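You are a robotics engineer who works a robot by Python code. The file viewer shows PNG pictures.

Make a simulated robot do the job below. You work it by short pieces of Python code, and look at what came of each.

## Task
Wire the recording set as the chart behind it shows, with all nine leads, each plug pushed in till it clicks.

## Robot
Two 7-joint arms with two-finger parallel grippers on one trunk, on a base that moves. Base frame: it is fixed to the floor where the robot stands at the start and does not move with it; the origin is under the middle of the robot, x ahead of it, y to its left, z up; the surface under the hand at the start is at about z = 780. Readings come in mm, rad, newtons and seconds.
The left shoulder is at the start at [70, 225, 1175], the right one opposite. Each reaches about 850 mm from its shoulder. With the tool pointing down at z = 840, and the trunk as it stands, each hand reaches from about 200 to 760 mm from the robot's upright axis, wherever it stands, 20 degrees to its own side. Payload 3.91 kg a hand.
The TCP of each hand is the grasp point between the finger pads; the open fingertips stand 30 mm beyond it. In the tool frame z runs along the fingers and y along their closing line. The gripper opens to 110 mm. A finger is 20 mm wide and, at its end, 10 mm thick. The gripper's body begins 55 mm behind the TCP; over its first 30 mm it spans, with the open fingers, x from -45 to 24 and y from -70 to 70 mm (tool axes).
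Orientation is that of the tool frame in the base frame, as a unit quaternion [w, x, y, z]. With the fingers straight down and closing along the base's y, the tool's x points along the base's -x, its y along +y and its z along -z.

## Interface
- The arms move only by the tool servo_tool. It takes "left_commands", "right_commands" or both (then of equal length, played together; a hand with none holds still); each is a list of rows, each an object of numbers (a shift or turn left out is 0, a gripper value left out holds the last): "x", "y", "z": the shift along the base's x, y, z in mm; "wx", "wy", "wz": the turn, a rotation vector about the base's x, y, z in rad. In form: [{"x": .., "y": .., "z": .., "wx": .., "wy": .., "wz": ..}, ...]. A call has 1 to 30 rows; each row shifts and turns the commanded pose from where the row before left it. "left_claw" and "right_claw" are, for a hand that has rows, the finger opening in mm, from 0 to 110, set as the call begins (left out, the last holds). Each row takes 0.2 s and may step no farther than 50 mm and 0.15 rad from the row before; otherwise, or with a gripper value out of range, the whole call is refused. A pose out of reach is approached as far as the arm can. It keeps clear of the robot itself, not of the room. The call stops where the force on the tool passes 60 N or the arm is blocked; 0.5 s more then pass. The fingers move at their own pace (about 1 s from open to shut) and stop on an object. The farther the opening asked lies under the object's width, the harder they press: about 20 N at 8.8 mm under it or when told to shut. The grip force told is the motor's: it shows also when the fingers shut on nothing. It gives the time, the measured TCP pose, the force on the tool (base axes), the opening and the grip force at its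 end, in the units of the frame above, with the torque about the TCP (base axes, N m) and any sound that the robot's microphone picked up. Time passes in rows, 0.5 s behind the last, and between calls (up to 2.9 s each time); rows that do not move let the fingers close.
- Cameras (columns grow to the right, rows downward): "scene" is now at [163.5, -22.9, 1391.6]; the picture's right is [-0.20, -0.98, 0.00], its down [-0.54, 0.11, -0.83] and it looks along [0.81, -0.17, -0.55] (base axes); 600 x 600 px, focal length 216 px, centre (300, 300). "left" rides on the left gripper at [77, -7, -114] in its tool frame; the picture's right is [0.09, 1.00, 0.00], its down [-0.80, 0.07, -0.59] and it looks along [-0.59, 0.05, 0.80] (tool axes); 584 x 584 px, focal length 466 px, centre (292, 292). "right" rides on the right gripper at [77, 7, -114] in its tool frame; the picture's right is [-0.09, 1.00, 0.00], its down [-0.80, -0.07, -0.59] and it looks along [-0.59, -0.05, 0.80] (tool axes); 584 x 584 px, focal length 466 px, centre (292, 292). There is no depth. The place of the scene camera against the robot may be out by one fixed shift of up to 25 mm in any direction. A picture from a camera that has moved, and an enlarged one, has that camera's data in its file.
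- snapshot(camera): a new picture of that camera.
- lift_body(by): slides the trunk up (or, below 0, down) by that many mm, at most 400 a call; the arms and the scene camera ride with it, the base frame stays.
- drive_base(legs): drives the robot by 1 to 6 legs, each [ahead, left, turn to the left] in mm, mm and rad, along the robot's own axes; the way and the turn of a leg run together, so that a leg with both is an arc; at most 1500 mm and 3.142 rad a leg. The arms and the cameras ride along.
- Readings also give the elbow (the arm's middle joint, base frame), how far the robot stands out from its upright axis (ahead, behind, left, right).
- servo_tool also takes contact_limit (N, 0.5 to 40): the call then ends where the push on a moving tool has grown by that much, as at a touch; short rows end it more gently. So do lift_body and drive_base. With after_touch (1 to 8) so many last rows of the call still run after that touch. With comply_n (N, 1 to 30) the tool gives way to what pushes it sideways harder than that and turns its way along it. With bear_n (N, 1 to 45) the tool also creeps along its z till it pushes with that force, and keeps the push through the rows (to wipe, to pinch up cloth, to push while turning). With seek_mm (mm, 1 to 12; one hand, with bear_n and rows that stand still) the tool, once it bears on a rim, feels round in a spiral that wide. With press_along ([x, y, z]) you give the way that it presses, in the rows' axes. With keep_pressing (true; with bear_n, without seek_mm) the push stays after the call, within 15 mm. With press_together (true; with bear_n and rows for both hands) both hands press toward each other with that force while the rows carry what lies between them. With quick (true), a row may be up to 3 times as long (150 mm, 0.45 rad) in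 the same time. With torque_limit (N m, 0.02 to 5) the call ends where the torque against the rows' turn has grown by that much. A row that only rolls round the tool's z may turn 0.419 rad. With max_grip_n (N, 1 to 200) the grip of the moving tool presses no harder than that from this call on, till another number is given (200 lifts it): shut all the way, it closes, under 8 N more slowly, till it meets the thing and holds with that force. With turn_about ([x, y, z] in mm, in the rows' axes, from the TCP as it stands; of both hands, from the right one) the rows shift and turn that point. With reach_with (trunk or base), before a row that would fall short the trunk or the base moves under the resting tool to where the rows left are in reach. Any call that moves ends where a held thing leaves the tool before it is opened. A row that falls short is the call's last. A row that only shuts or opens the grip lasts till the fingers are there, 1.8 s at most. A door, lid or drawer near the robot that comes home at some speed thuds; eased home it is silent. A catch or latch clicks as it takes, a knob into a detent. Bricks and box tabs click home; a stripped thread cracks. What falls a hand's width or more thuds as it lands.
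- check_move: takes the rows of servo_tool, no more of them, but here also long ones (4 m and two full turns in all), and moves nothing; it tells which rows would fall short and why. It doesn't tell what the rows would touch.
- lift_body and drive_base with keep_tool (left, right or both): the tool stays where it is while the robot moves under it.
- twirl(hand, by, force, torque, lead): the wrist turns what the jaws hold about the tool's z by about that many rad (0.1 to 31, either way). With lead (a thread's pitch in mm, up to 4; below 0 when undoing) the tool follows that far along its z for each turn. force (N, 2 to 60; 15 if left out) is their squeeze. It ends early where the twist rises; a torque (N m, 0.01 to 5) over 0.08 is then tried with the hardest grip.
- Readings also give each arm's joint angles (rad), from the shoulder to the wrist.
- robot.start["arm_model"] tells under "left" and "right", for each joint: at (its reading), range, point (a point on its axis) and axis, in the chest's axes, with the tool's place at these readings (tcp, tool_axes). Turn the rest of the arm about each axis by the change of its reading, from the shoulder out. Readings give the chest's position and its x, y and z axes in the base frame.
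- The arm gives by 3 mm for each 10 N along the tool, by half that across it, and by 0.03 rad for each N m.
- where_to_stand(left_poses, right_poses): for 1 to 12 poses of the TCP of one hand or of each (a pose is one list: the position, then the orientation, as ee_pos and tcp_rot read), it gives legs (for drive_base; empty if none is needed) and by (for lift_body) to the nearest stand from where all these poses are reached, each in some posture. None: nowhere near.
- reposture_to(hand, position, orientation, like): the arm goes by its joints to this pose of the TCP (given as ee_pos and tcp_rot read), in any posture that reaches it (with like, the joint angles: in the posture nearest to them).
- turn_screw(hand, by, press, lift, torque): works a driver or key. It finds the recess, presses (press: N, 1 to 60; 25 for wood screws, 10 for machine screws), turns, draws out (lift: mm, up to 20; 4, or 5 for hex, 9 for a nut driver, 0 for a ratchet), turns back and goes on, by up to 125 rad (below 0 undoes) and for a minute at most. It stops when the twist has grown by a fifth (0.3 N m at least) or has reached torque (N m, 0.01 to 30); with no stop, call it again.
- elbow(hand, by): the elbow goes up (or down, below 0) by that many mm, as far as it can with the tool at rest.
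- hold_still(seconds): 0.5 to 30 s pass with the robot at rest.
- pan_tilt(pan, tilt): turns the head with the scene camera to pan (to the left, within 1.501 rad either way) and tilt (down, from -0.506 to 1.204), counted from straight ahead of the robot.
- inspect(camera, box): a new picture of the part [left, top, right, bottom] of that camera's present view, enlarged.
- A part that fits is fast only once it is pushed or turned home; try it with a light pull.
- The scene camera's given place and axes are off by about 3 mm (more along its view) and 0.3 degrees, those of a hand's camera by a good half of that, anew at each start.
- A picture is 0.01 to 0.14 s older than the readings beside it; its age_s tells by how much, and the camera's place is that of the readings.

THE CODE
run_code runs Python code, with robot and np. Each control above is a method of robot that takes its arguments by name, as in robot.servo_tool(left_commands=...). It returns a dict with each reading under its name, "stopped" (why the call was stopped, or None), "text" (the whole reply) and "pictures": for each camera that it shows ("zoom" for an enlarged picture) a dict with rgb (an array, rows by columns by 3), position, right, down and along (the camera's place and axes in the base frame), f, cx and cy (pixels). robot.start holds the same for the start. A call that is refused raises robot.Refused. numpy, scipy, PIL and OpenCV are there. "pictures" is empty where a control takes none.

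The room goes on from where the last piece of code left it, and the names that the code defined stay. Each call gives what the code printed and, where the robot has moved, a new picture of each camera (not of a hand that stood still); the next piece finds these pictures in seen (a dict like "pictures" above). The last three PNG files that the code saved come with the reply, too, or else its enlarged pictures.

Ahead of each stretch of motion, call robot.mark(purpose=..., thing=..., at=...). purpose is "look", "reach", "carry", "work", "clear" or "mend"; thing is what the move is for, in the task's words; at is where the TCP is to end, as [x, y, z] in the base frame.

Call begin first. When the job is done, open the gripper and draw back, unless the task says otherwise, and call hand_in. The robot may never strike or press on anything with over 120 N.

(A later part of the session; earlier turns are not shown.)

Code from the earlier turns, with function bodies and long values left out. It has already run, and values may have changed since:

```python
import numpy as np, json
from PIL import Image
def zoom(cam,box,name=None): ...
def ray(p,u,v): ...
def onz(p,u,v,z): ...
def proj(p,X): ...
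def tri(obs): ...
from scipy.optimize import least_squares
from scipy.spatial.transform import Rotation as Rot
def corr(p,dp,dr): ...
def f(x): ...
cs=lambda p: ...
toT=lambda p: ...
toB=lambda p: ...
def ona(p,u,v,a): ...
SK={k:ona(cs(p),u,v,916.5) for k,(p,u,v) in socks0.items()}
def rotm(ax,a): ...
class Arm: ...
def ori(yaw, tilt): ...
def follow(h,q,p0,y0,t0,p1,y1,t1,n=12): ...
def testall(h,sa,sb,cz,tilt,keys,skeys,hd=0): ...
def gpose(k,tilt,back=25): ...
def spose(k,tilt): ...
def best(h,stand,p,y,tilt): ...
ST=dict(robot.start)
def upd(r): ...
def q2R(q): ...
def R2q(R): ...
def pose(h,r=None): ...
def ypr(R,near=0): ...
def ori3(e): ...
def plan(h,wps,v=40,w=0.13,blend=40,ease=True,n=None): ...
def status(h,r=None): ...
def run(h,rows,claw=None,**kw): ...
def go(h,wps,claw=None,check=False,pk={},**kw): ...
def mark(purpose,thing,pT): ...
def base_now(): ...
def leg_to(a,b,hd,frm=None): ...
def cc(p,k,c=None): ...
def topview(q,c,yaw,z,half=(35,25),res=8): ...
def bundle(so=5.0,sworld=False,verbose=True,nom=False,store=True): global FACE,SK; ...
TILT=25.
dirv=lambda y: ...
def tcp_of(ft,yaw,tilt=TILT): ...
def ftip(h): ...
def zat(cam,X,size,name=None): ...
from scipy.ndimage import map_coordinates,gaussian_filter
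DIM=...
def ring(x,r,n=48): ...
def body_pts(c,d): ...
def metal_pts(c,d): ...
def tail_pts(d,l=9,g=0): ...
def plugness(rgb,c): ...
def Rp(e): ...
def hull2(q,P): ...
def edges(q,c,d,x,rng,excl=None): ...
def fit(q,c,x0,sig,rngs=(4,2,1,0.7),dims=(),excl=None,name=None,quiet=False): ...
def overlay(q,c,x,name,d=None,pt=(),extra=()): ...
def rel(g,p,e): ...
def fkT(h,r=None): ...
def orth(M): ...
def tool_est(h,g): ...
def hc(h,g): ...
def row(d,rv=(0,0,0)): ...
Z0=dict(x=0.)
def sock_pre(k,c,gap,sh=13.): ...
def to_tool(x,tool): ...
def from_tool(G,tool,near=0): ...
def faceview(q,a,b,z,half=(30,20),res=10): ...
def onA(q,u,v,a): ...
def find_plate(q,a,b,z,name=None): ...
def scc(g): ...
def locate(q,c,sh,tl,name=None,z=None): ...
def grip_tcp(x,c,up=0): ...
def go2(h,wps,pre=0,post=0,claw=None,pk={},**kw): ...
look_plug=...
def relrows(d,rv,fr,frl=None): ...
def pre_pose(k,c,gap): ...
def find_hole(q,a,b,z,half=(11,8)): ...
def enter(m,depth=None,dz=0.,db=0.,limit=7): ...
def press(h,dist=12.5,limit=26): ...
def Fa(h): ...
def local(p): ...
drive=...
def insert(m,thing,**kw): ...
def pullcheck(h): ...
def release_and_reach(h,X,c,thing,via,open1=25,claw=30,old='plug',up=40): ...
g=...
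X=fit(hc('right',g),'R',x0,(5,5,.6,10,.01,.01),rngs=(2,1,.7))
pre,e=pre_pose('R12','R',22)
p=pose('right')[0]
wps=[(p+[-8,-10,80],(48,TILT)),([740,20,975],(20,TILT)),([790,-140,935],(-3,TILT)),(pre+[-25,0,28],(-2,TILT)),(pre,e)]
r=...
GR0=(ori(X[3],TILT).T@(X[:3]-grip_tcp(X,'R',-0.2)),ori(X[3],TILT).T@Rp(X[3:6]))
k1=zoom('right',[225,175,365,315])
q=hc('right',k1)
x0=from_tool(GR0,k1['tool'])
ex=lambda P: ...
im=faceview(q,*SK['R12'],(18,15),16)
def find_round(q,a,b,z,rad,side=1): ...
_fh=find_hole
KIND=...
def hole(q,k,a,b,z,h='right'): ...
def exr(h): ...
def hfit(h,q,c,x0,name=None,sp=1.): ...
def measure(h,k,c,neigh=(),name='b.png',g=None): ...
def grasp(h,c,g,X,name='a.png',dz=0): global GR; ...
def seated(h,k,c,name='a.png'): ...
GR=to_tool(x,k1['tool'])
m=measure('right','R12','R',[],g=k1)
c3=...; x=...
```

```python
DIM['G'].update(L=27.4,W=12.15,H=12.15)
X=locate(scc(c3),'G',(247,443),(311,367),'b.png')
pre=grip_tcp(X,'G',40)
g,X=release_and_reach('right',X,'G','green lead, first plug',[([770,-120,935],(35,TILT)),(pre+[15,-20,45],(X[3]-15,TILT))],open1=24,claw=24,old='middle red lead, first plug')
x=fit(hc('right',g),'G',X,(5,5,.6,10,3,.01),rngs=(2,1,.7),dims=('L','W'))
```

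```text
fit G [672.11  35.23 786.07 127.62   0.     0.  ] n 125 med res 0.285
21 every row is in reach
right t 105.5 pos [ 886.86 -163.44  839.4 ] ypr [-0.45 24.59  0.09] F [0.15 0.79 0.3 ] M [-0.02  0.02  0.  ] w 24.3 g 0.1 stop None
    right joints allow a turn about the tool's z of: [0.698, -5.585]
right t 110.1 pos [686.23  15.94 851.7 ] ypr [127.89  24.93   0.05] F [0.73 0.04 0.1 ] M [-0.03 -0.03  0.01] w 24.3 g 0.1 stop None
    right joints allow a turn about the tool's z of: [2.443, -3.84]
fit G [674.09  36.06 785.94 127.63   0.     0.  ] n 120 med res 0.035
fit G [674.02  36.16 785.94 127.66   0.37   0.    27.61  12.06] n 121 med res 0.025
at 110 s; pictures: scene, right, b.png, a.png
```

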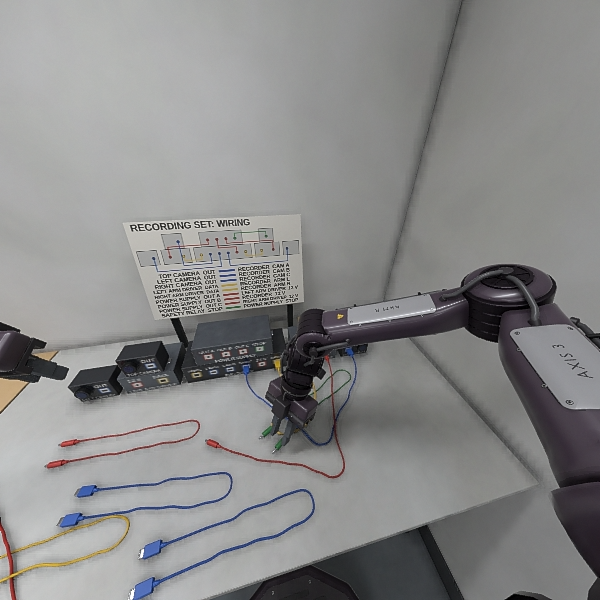

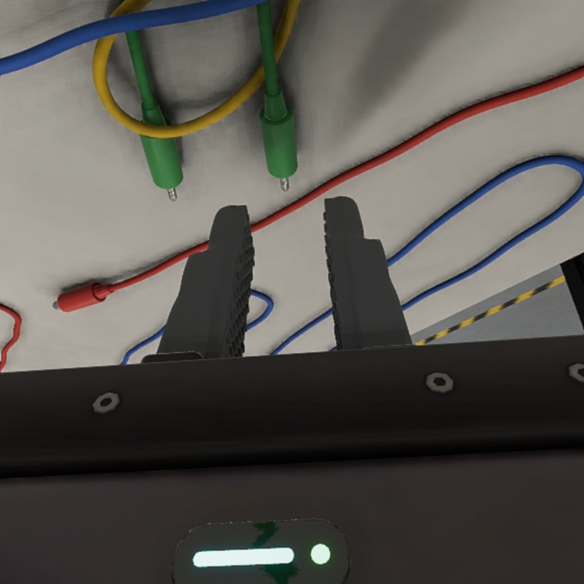

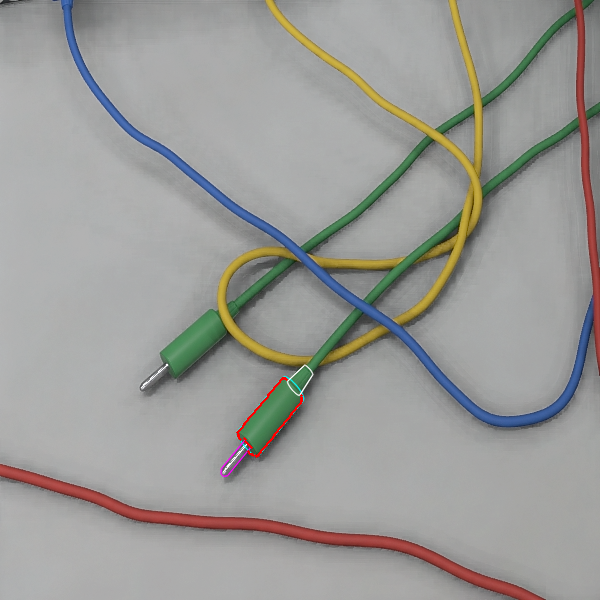

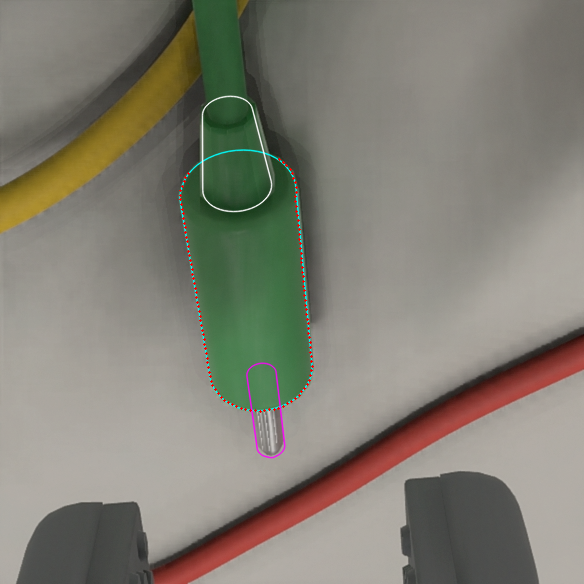

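```python
x=grasp('right','G',g,X,dz=-0.2)
pre,e=pre_pose('RSTOP','G',20);print(pre,e)
p=pose('right')[0]
wps=[(p+[-10,5,65],(120,TILT)),([705,-60,925],(55,TILT)),(pre+[-55,0,12],(4,TILT)),(pre,e)]
r=go('right',wps,check=True)
if 'every row' in r['text'] and 9<ST['right_width']<13:
    mark('carry','green lead, plug to SAFETY RELAY STOP',pre+[34,0,0])
    r=go2('right',wps,pk=dict(v=32,w=.12))
    m=measure('right','RSTOP','G',[])
```

```text
descend [  3.17  -1.11 -39.7 ] [ 0.07  0.01 -0.32]
right t 111.3 pos [690.82  16.14 812.4 ] ypr [127.74  25.    -0.01] F [0.47 0.48 0.4 ] M [0.   0.   0.02] w 24.3 g 0.0 stop None
    right joints allow a turn about the tool's z of: [2.618, -3.84]
right t 112.4 pos [691.43  14.66 812.  ] ypr [127.71  25.03   0.16] F [0.31 0.95 1.1 ] M [ 0.01 -0.02  0.02] w 10.9 g 19.8 stop None
    right joints allow a turn about the tool's z of: [2.618, -3.84]
in grip [675.48  35.62 787.32 127.79   0.09   0.14] expected [675.57  35.56 786.48 127.79  -0.04   0.14]
shoulder from tip centre [13.6   0.03  2.01] tip centre z 785.3
[ 852.28 -129.03  910.23] [ 0.   24.87  0.  ]
21 every row is in reach
right t 117.5 pos [ 851.19 -129.36  909.  ] ypr [-0.04 24.86 -0.19] F [-0.93  1.16 -0.1 ] M [0.04 0.03 0.02] w 10.9 g 20.2 stop None
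    right joints allow a turn about the tool's z of: [0.524, -5.76]
plug [ 876.94 -129.33  883.84   -0.07   -0.03   -0.26] from grip [ 876.81 -129.33  884.13   -0.14    0.05   -0.26]
hole [-128.29  884.93    4.4     4.4 ]
socket [ 912.5  -128.29  884.93] socket - tip [21.56  1.06  1.1 ]
at 118 s; pictures: scene, right, a.png, b.png
```

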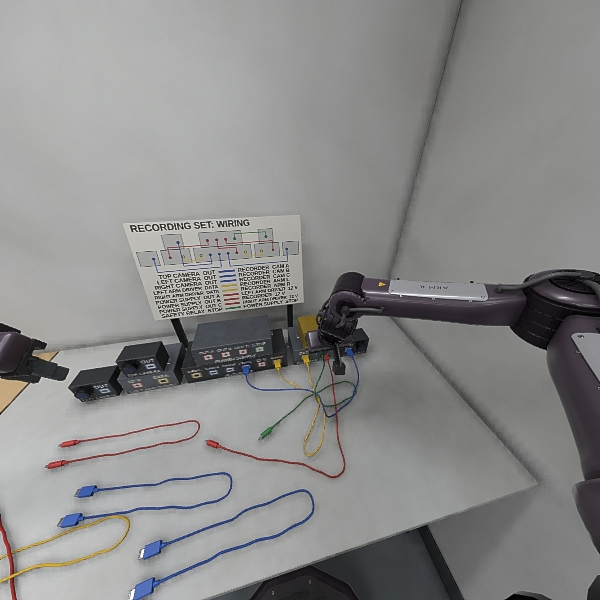

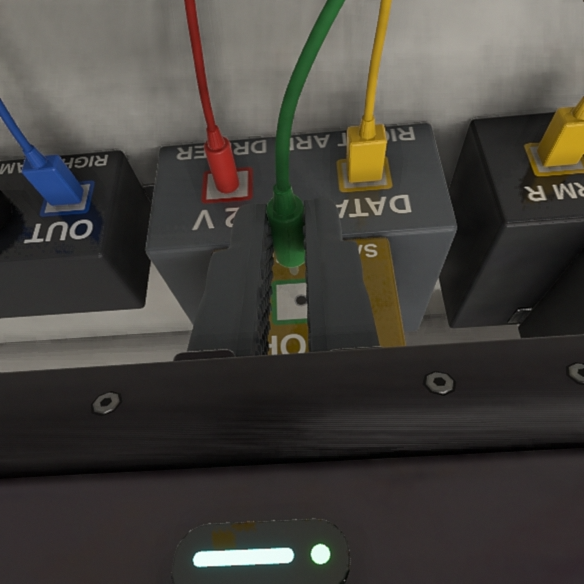

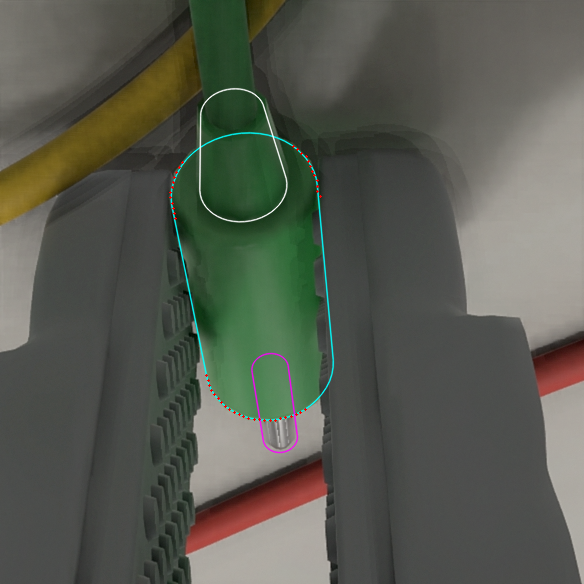

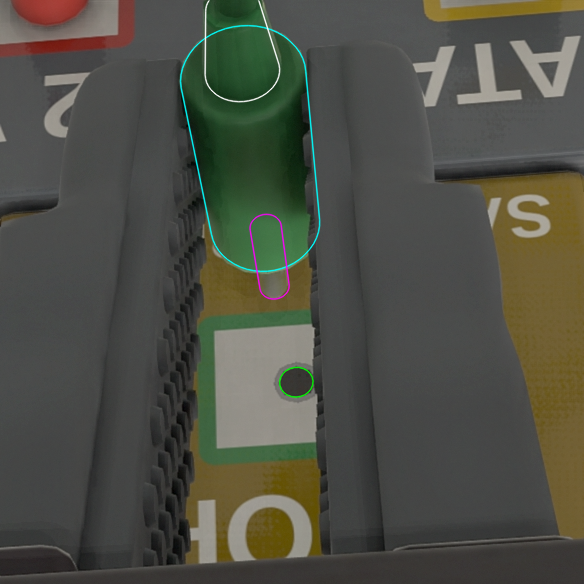

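```python
x=insert(m,'green lead, plug into SAFETY RELAY STOP',dz=0.2)
c3=zoom('scene',[190,320,390,520],'c.png')
```

```text
right t 120.0 pos [ 881.   -127.82  910.9 ] ypr [-0.   24.39 -0.27] F [-4.2  -0.38 -1.  ] M [-0.02  0.14 -0.01] w 10.9 g 19.7 stop None
    right joints allow a turn about the tool's z of: [0.524, -5.76]
right t 122.1 pos [ 888.28 -128.08  910.9 ] ypr [ 0.   24.17 -0.31] F [-18.27  -0.97   2.7 ] M [-0.02  0.46 -0.03] w 10.9 g 19.7 stop None
    right joints allow a turn about the tool's z of: [0.698, -5.76] | heard: snap
back 10.0
right t 123.1 pos [ 887.9  -127.89  910.9 ] ypr [-0.08 24.91 -0.53] F [ 1.46 -1.19 -2.5 ] M [-0.01 -0.03 -0.06] w 10.9 g 20.2 stop None
    right joints allow a turn about the tool's z of: [0.524, -5.76]
seated [ 914.25 -128.2   885.17   -0.32   -0.34   -0.46]
at 123 s; pictures: scene, right, a.png, c.png
```

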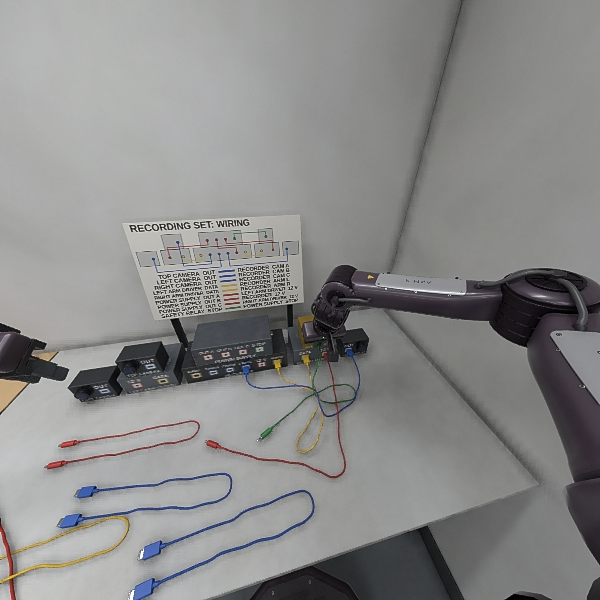

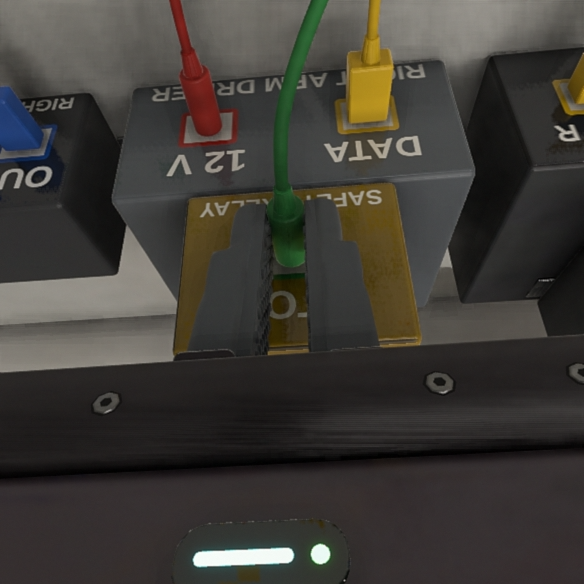

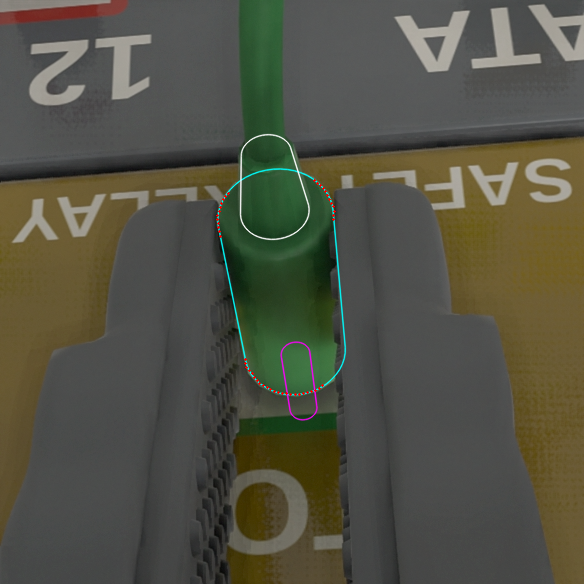

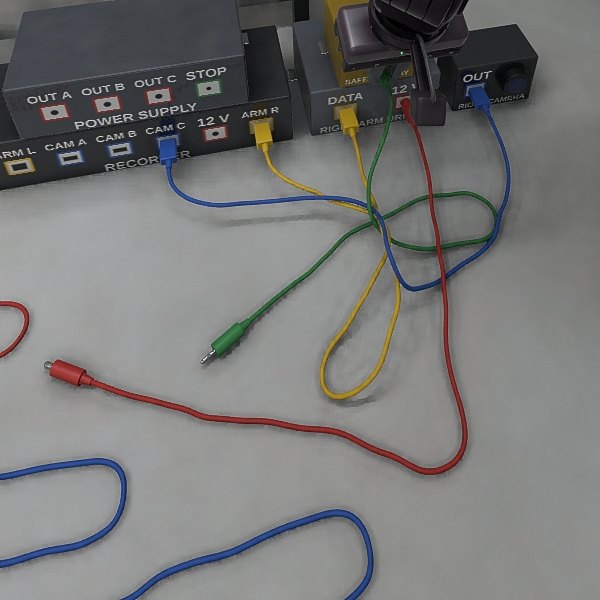

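```python
for stand in [(275,450,0,1175),(275,490,0,1175),(275,530,0,1175)]:
    out=[]
    for k in['Y1a','R1a','R3b','B1a','B2a','R2a','Gb']:
        p,y=gpose(k,25);out.append((k,round(best('right',stand,p,y%360,25)[0],2)))
    for k in['LCAM','L12','TOP','PSTOP','REC12']:
        p,y=spose(k,25);out.append((k,round(best('right',stand,p,y,25)[0],2)))
    print(stand,' '.join(f'{a}:{b}' for a,b in out))
p=pose('right')[0]
wps=[(p+[-28,0,45],(0,TILT)),([800,-90,1000],(25,TILT))]
r=go('right',wps,check=True)
if 'every row' in r['text']:
    mark('clear','green lead, first plug',wps[-1][0]);run('right',[Z0],claw=24);r=go2('right',wps)
    mark('reach','rear left red lead, first plug',gpose('R3b',25)[0])
    r=drive(275,490,0);status('right');status('left')
    c3=zoom('scene',[150,380,310,540],'a.png')
```

```text
(275, 450, 0, 1175) Y1a:0.42 R1a:0.13 R3b:0.59 B1a:0.46 B2a:0.11 R2a:0.53 Gb:0.33 LCAM:0.35 L12:0.4 TOP:0.34 PSTOP:0.59 REC12:0.65
(275, 490, 0, 1175) Y1a:0.53 R1a:0.27 R3b:0.68 B1a:0.41 B2a:0.14 R2a:0.58 Gb:0.33 LCAM:0.38 L12:0.42 TOP:0.4 PSTOP:0.6 REC12:0.64
(275, 530, 0, 1175) Y1a:0.54 R1a:0.4 R3b:0.76 B1a:0.38 B2a:0.21 R2a:0.65 Gb:0.26 LCAM:0.4 L12:0.45 TOP:0.47 PSTOP:0.61 REC12:0.65
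7 every row is in reach
right t 124.1 pos [ 885.05 -127.28  911.8 ] ypr [-0.31 24.83 -0.01] F [-0.22 -0.6  -0.2 ] M [0.03 0.03 0.01] w 24.1 g 0.2 stop None
    right joints allow a turn about the tool's z of: [0.524, -5.76]
right t 126.0 pos [799.36 -90.03 999.5 ] ypr [25.07 24.86 -0.3 ] F [-0.64  0.63  1.1 ] M [-0.   -0.02  0.03] w 24.1 g 0.0 stop None
    right joints allow a turn about the tool's z of: [0.698, -5.411]
base [272.08 488.05   0.39] None 129.0 [551.0, 265.0, 585.0, 504.0]
right t 129.0 pos [796.16 350.59 998.2 ] ypr [25.51 24.86 -0.17] F [ 0.1  -0.28 -0.5 ] M [0.   0.   0.03] w 24.1 g 0.0 stop None
left t 129.0 pos [ 736.9   841.36 1089.7 ] ypr [-5.08 24.68  0.53] F [ 0.19 -0.25 -0.5 ] M [-0.02  0.    0.  ] w 30.0 g 0.1 stop None
at 129 s; pictures: scene, right, left, a.png
```

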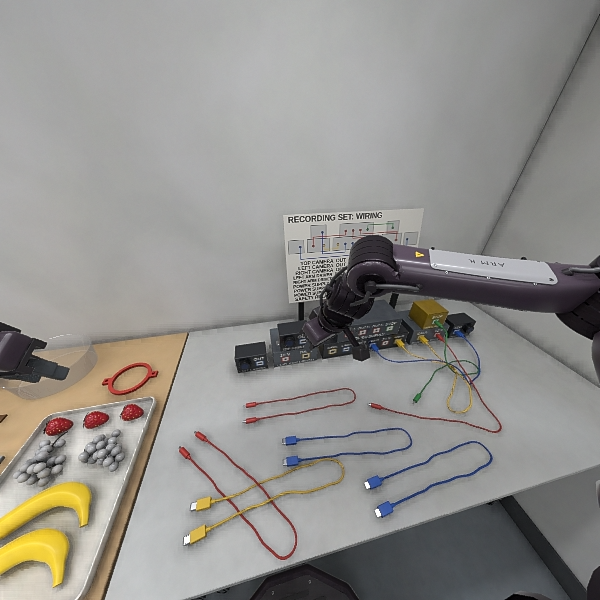

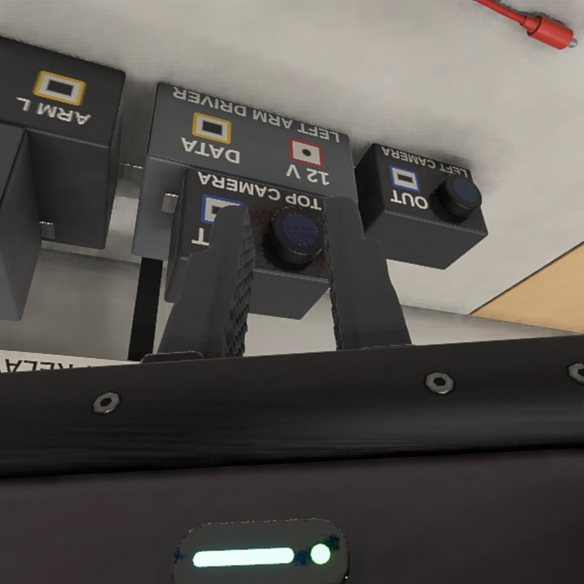

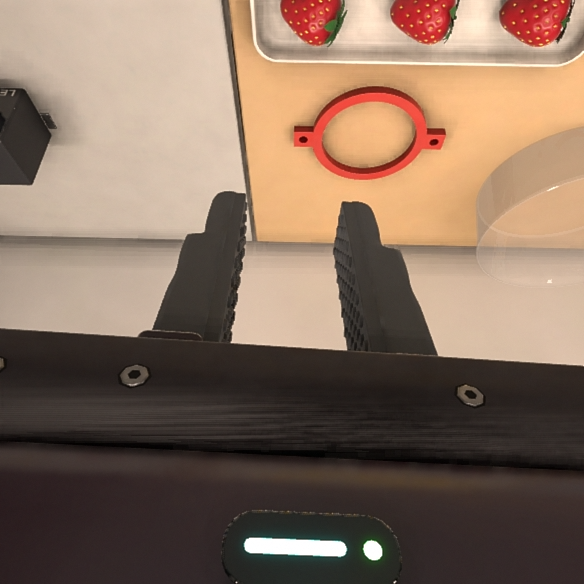

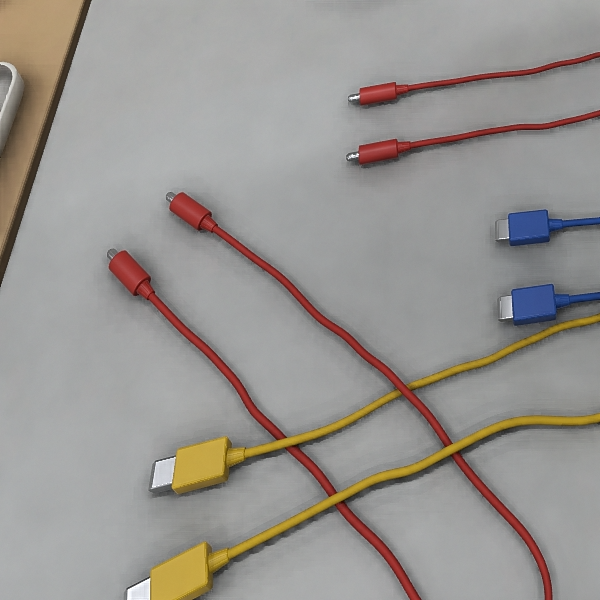

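```python
for k in['LCAM','L12','LDATA','ARML']:
    g=zat('right',SK[k],100);print(k,SK[k],hole(hc('right',g),k,*SK[k]))
X=locate(scc(c3),'R',(361,97),(409,89),'b.png')
pre=grip_tcp(X,'R',40)
wps=[(pre+[0,-35,45],(X[3]-12,TILT)),(pre,(X[3],TILT))]
r=go('right',wps,check=True)
if 'every row' in r['text']:
    mark('reach','rear left red lead, first plug',grip_tcp(X,'R'))
    r=go2('right',wps,claw=24)
    g,X=look_plug('right','R',X)
```

```text
LCAM [912.5 501.  815. ] [499.29 815.27  13.17   5.67]
L12 [912.5 416.  815. ] [414.63 815.04   6.49   6.49]
LDATA [912.5 346.  815. ] [344.81 814.81  12.92   9.  ]
ARML [912.5 251.  815. ] [249.75 814.46  13.     9.08]
fit R [793.44 548.5  786.07  88.83   0.     0.  ] n 123 med res 0.282
11 every row is in reach
right t 131.7 pos [793.3  524.44 854.2 ] ypr [89.1  24.84 -0.23] F [-0.53 -0.61  0.  ] M [ 0.01 -0.02 -0.03] w 24.1 g 0.0 stop None
    right joints allow a turn about the tool's z of: [2.094, -4.712]
fit R [795.05 548.33 786.24  89.14   0.     0.  ] n 121 med res 0.024
at 132 s; pictures: scene, right, b.png, a.png
```

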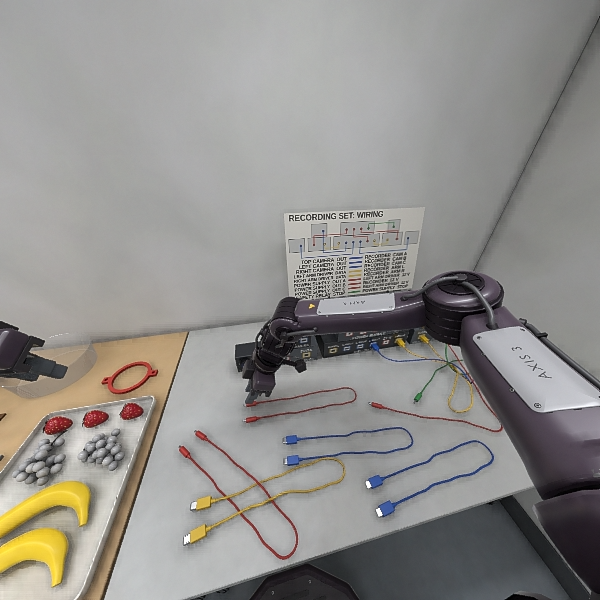

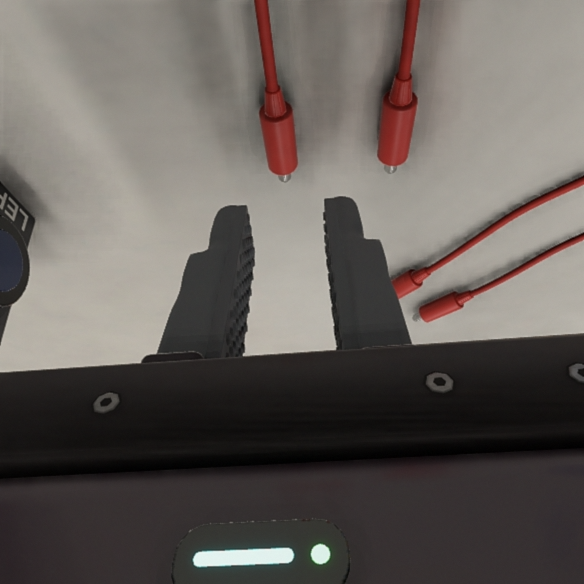

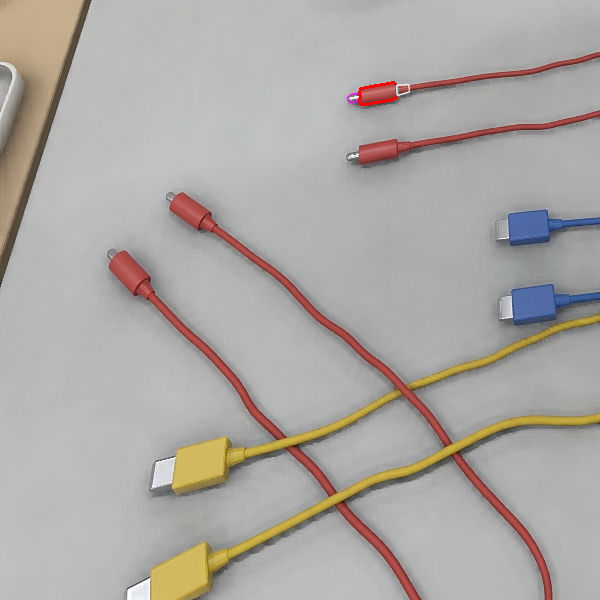

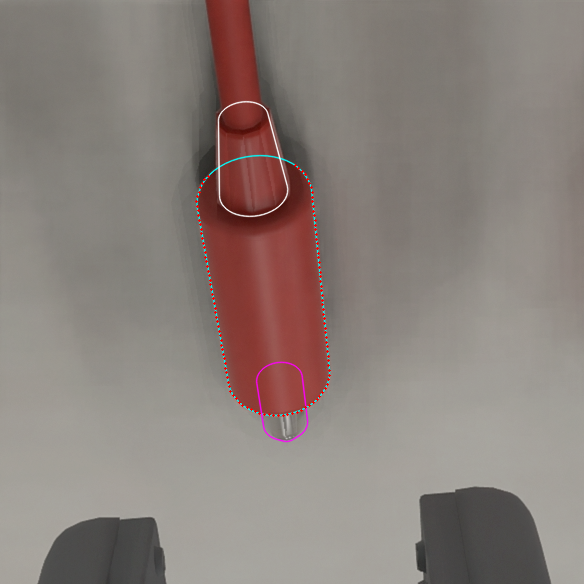

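```python
x=grasp('right','R',g,X,dz=-0.2)
pre,e=pre_pose('REC12','R',21);print(pre,e)
p=pose('right')[0]
wps=[(p+[0,-15,85],(82,TILT)),([810,330,985],(35,TILT)),([825,85,965],(-5,TILT)),(pre+[-12,0,45],(0,TILT)),(pre,e)]
r=go('right',wps,check=True)
if 'every row' in r['text'] and 9<ST['right_width']<13:
    mark('carry','rear left red lead, plug to RECORDER 12 V',pre+[31,0,0])
    r=go2('right',wps)
    m=measure('right','REC12','R',['CAMB'])
```

```text
descend [  2.12  -2.55 -41.7 ] [0.13 0.27 0.12]
right t 133.1 pos [795.69 522.08 811.5 ] ypr [88.82 24.99  0.28] F [ 0.66  0.23 -0.1 ] M [ 0.02  0.04 -0.02] w 24.1 g 0.1 stop None
    right joints allow a turn about the tool's z of: [2.094, -4.538]
right t 134.0 pos [795.46 522.43 811.7 ] ypr [88.86 25.23  0.4 ] F [-0.25 -0.51 -0.5 ] M [ 0.01  0.   -0.01] w 10.9 g 20.1 stop None
    right joints allow a turn about the tool's z of: [2.094, -4.538]
in grip [796.12 548.58 786.33  88.94   0.19   0.41] expected [796.11 548.47 785.69  89.02   0.18   0.41]
shoulder from tip centre [13.61 -0.    1.86] tip centre z 784.5
[855.72  50.97 840.38] [ 0.09 24.99  0.  ]
21 every row is in reach
right t 138.8 pos [856.48  49.39 840.1 ] ypr [ 0.2  24.98 -0.22] F [-0.26  0.44  0.5 ] M [0.   0.02 0.  ] w 10.9 g 20.3 stop None
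    right joints allow a turn about the tool's z of: [1.222, -5.061]
plug [882.98  48.61 815.19  -0.28   0.2   -0.2 ] from grip [882.91  48.82 815.02   0.05  -0.    -0.2 ]
hole [ 51.26 816.     6.41   6.41]
CAMB [150.76 815.95  13.25   5.58] face at 913.38
socket [913.15  51.24 815.65] socket - tip [20.67  2.68  0.42]
at 139 s; pictures: scene, right, a.png, b.png
```

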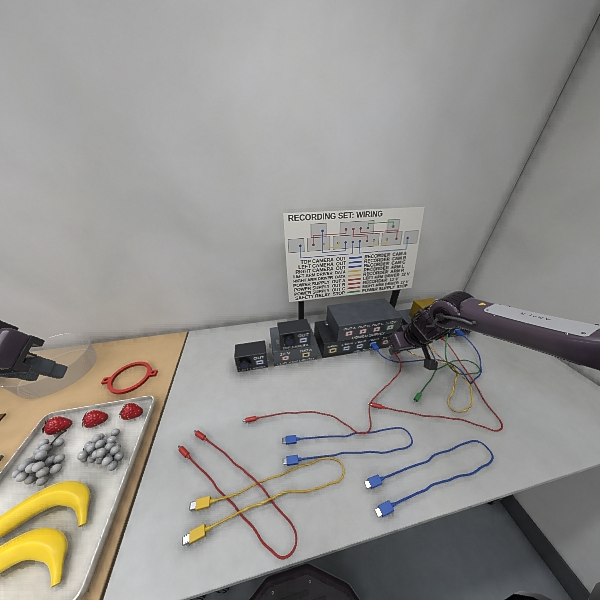

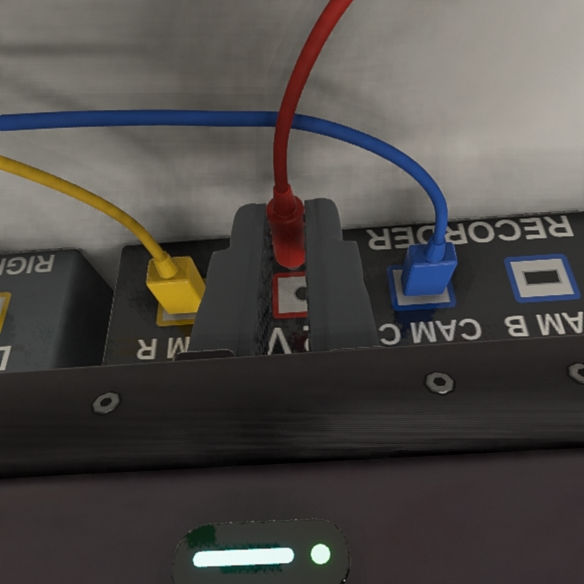

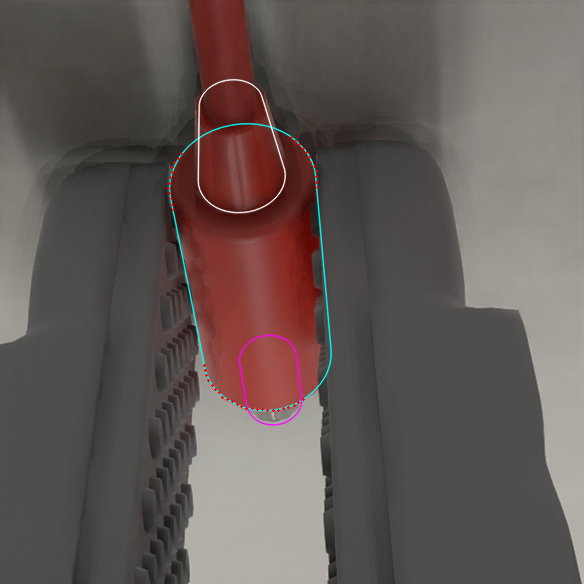

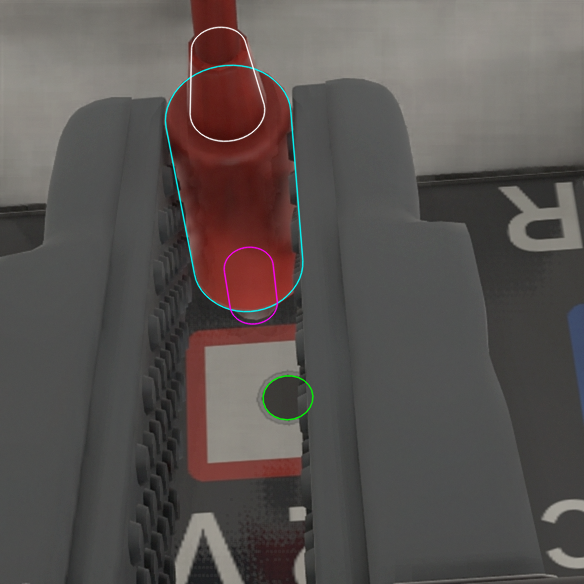

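```python
x=insert(m,'rear left red lead, plug into RECORDER 12 V',dz=0.1)
c3=zoom('scene',[345,345,455,455],'c.png')
```

```text
right t 141.0 pos [880.05  51.54 840.5 ] ypr [ 0.23 24.62 -0.29] F [-2.14 -0.84 -1.7 ] M [ 0.    0.17 -0.02] w 10.9 g 19.9 stop None
    right joints allow a turn about the tool's z of: [1.222, -5.061]
right t 143.1 pos [887.65  50.97 840.4 ] ypr [ 0.38 24.53 -0.46] F [-15.61  -1.33   4.5 ] M [-0.03  0.31 -0.05] w 10.9 g 19.7 stop None
    right joints allow a turn about the tool's z of: [1.222, -5.061] | heard: snap
back 8.9
right t 144.2 pos [887.3   51.06 840.5 ] ypr [ 0.27 25.25 -0.55] F [ 2.93 -2.38 -2.3 ] M [-0.09  0.   -0.06] w 10.9 g 20.1 stop None
    right joints allow a turn about the tool's z of: [1.222, -5.061]
seated [913.27  50.87 815.43  -0.28   0.69  -0.53]
at 144 s; pictures: scene, right, a.png, c.png
```

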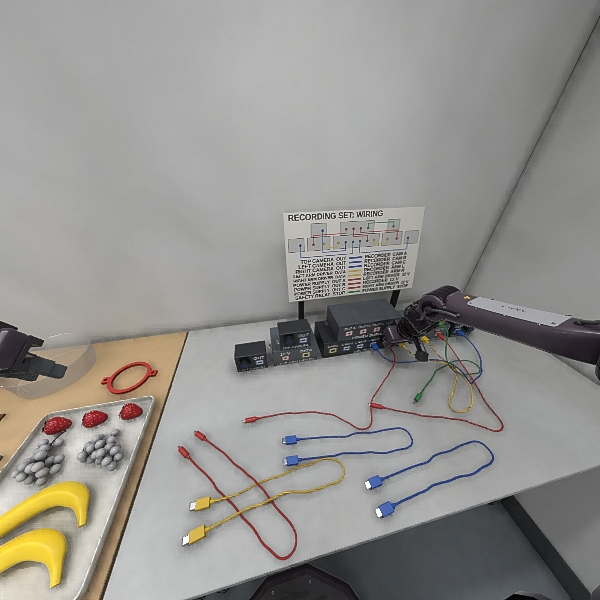

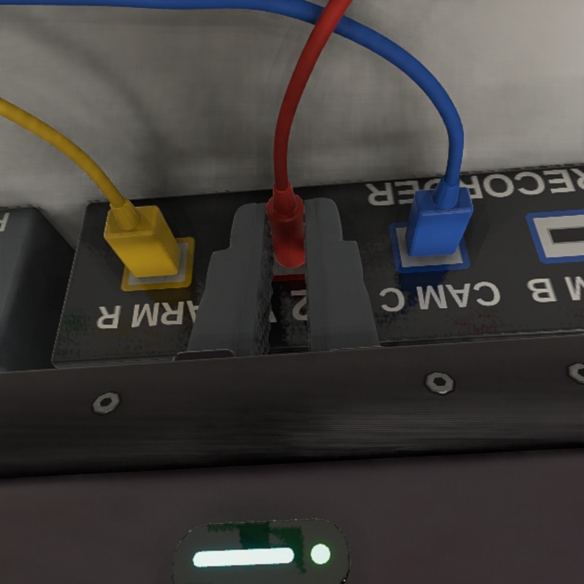

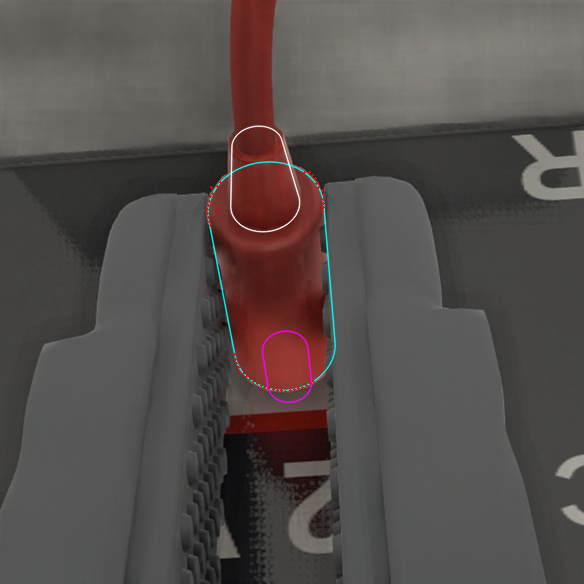

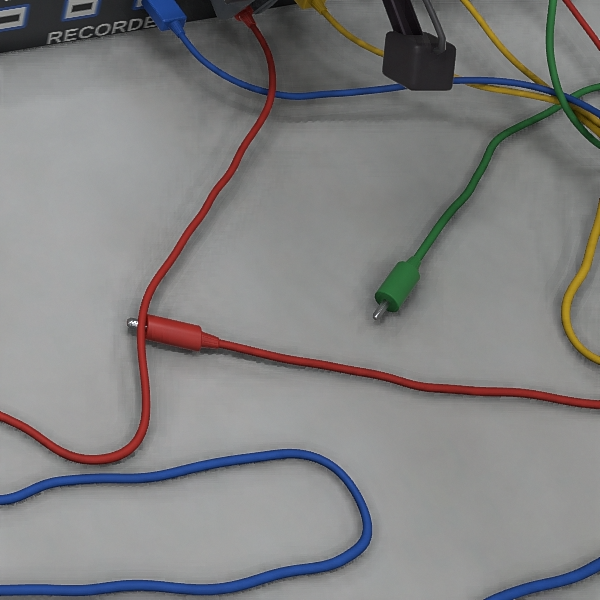

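```python
X=locate(scc(c3),'G',(386,303),(419,257),'b.png')
pre=grip_tcp(X,'G',40)
g,X=release_and_reach('right',X,'G','green lead, second plug',[([790,35,925],(45,TILT)),(pre+[12,-12,35],(X[3]-15,TILT))],open1=24,claw=24,old='rear left red lead, first plug')
print(ST['right_joint angles'],toT(ST['right_elbow']))
```

```text
fit G [706.98  66.85 786.07 120.49   0.    -0.  ] n 118 med res 0.488
20 every row is in reach
right t 146.2 pos [886.52  53.33 839.7 ] ypr [ 0.11 24.62 -0.26] F [-0.16  0.16  0.3 ] M [0.02 0.02 0.01] w 24.1 g 0.1 stop None
    right joints allow a turn about the tool's z of: [1.222, -5.061]
right t 150.7 pos [717.95  43.08 853.7 ] ypr [120.72  25.32   0.34] F [-0.45  0.69  0.7 ] M [-0.03 -0.    0.03] w 24.1 g 0.1 stop None
    right joints allow a turn about the tool's z of: [3.491, -2.618]
fit G [709.15  69.19 786.18 120.08   0.    -0.  ] n 120 med res 0.02
[1.792, 1.072, -2.215, 1.168, -1.414, 0.663, -0.52] [ 503.15   10.12 1192.  ]
at 151 s; pictures: scene, right, b.png, a.png
```

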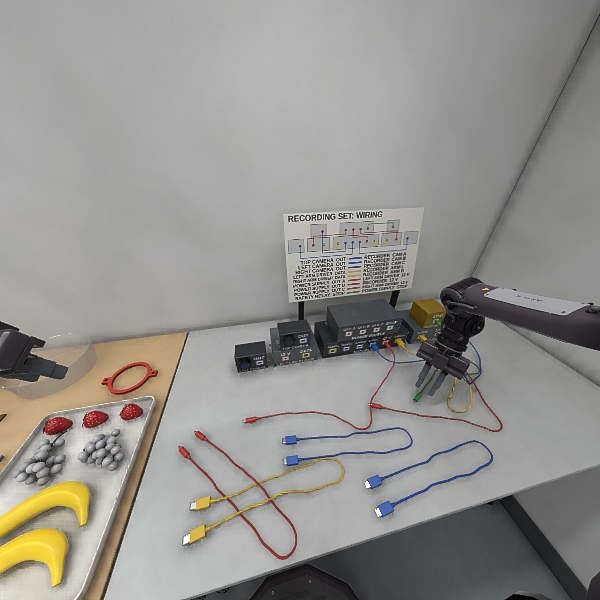

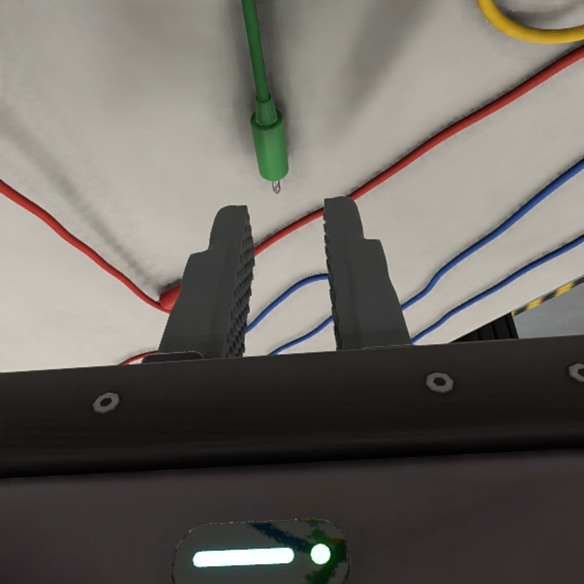

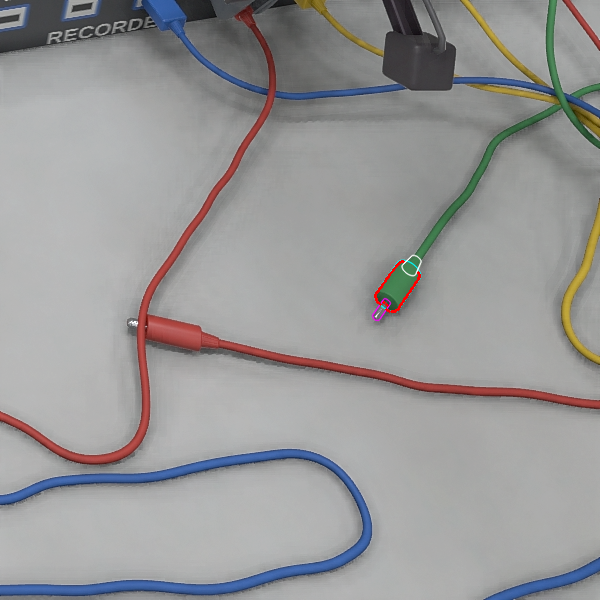

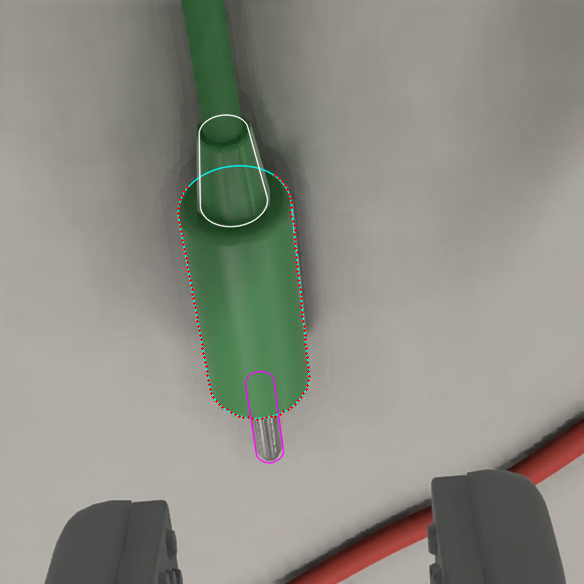

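```python
x=grasp('right','G',g,X,dz=-0.2)
pre,e=pre_pose('PSTOP','G',19);pre[1]+=1.2;print(pre,e)
p=pose('right')[0]
wps=[(p+[-5,0,55],(108,TILT)),([750,50,915],(45,TILT)),(pre+[-45,0,8],(4,TILT)),(pre,e)]
r=go('right',wps,check=True)
if 'every row' in r['text'] and 9<ST['right_width']<13:
    mark('carry','green lead, plug to POWER SUPPLY STOP',pre+[33,0,0])
    r=go2('right',wps,pk=dict(v=32,w=.13))
    m=measure('right','PSTOP','G',['OUTB'])
```

```text
descend [  3.89   3.68 -41.7 ] [-0.15 -0.41 -0.75]
right t 152.0 pos [724.56  47.56 811.1 ] ypr [120.02  24.91  -0.3 ] F [ 0.6  -0.22 -0.8 ] M [-0.01  0.01  0.04] w 24.1 g 0.1 stop None
    right joints allow a turn about the tool's z of: [3.491, -2.618]
right t 153.0 pos [724.59  47.47 811.3 ] ypr [120.02  24.91  -0.3 ] F [-0.64  0.31 -0.6 ] M [ 0.01  0.03 -0.01] w 11.5 g 20.5 stop None
    right joints allow a turn about the tool's z of: [3.491, -2.618]
in grip [711.7   69.49 786.61 119.3    0.11  -0.26] expected [711.45  69.5  785.62 119.88  -0.07  -0.26]
shoulder from tip centre [13.37 -0.07  2.16] tip centre z 784.5
[853.53  52.15 910.1 ] [ 0.58 24.83  0.  ]
19 every row is in reach
right t 157.5 pos [850.73  51.97 911.2 ] ypr [ 0.72 24.64  0.2 ] F [-0.38  0.5   0.2 ] M [ 0.   -0.01  0.04] w 11.4 g 20.3 stop None
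    right joints allow a turn about the tool's z of: [1.222, -4.887]
plug [876.02  52.24 885.44   0.62  -0.38   0.14] from grip [876.09  52.18 885.64   0.28  -0.16   0.14]
hole [ 51.38 885.5    4.4    4.4 ]
OUTB [151.45 885.63   6.56   6.56] face at 912.37
socket [912.41  51.39 885.55] socket - tip [22.39 -1.01  0.21]
at 157 s; pictures: scene, right, a.png, b.png
```

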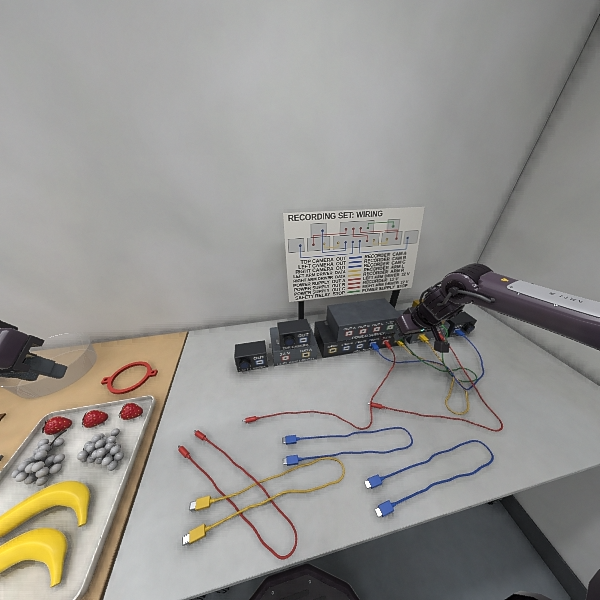

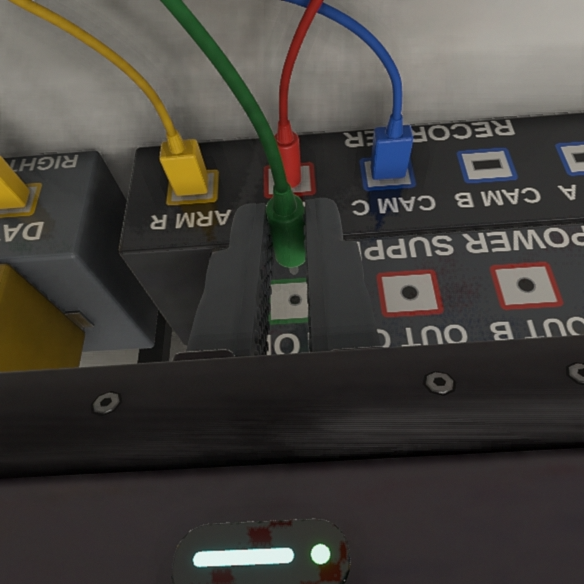

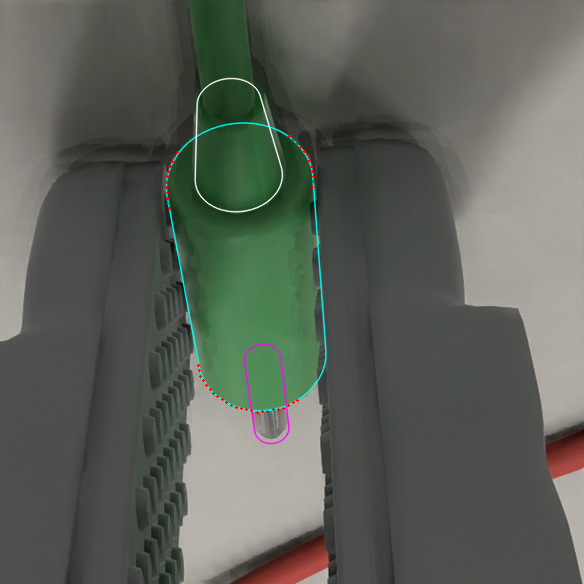

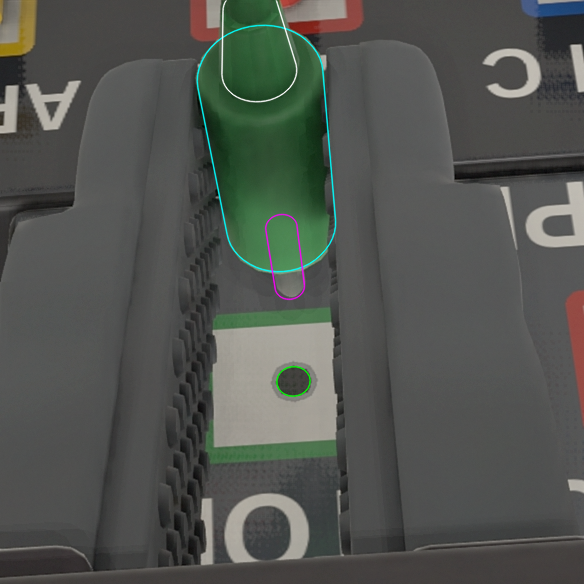

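```python
x=insert(m,'green lead, plug into POWER SUPPLY STOP',dz=0.35)
c3=zoom('scene',[345,375,405,435],'c.png')
```

```text
right t 159.6 pos [881.7   51.05 909.7 ] ypr [ 0.39 24.58  0.02] F [-3.45  0.51 -0.6 ] M [-0.    0.13  0.  ] w 11.4 g 20.0 stop None
    right joints allow a turn about the tool's z of: [1.222, -5.061]
right t 161.4 pos [888.53  51.17 910.9 ] ypr [-0.09 24.56  0.13] F [-16.41  -0.23   1.3 ] M [ 0.02  0.27 -0.01] w 11.4 g 20.3 stop None
    right joints allow a turn about the tool's z of: [1.222, -5.061] | heard: snap
back 9.2
right t 162.5 pos [888.28  51.29 910.6 ] ypr [-0.05 25.08 -0.15] F [ 0.49 -1.42 -2.7 ] M [-0.07  0.07 -0.09] w 11.4 g 20.2 stop None
    right joints allow a turn about the tool's z of: [1.222, -5.061]
seated [913.92  50.91 885.11  -0.19   0.09  -0.11]
at 163 s; pictures: scene, right, a.png, c.png
```

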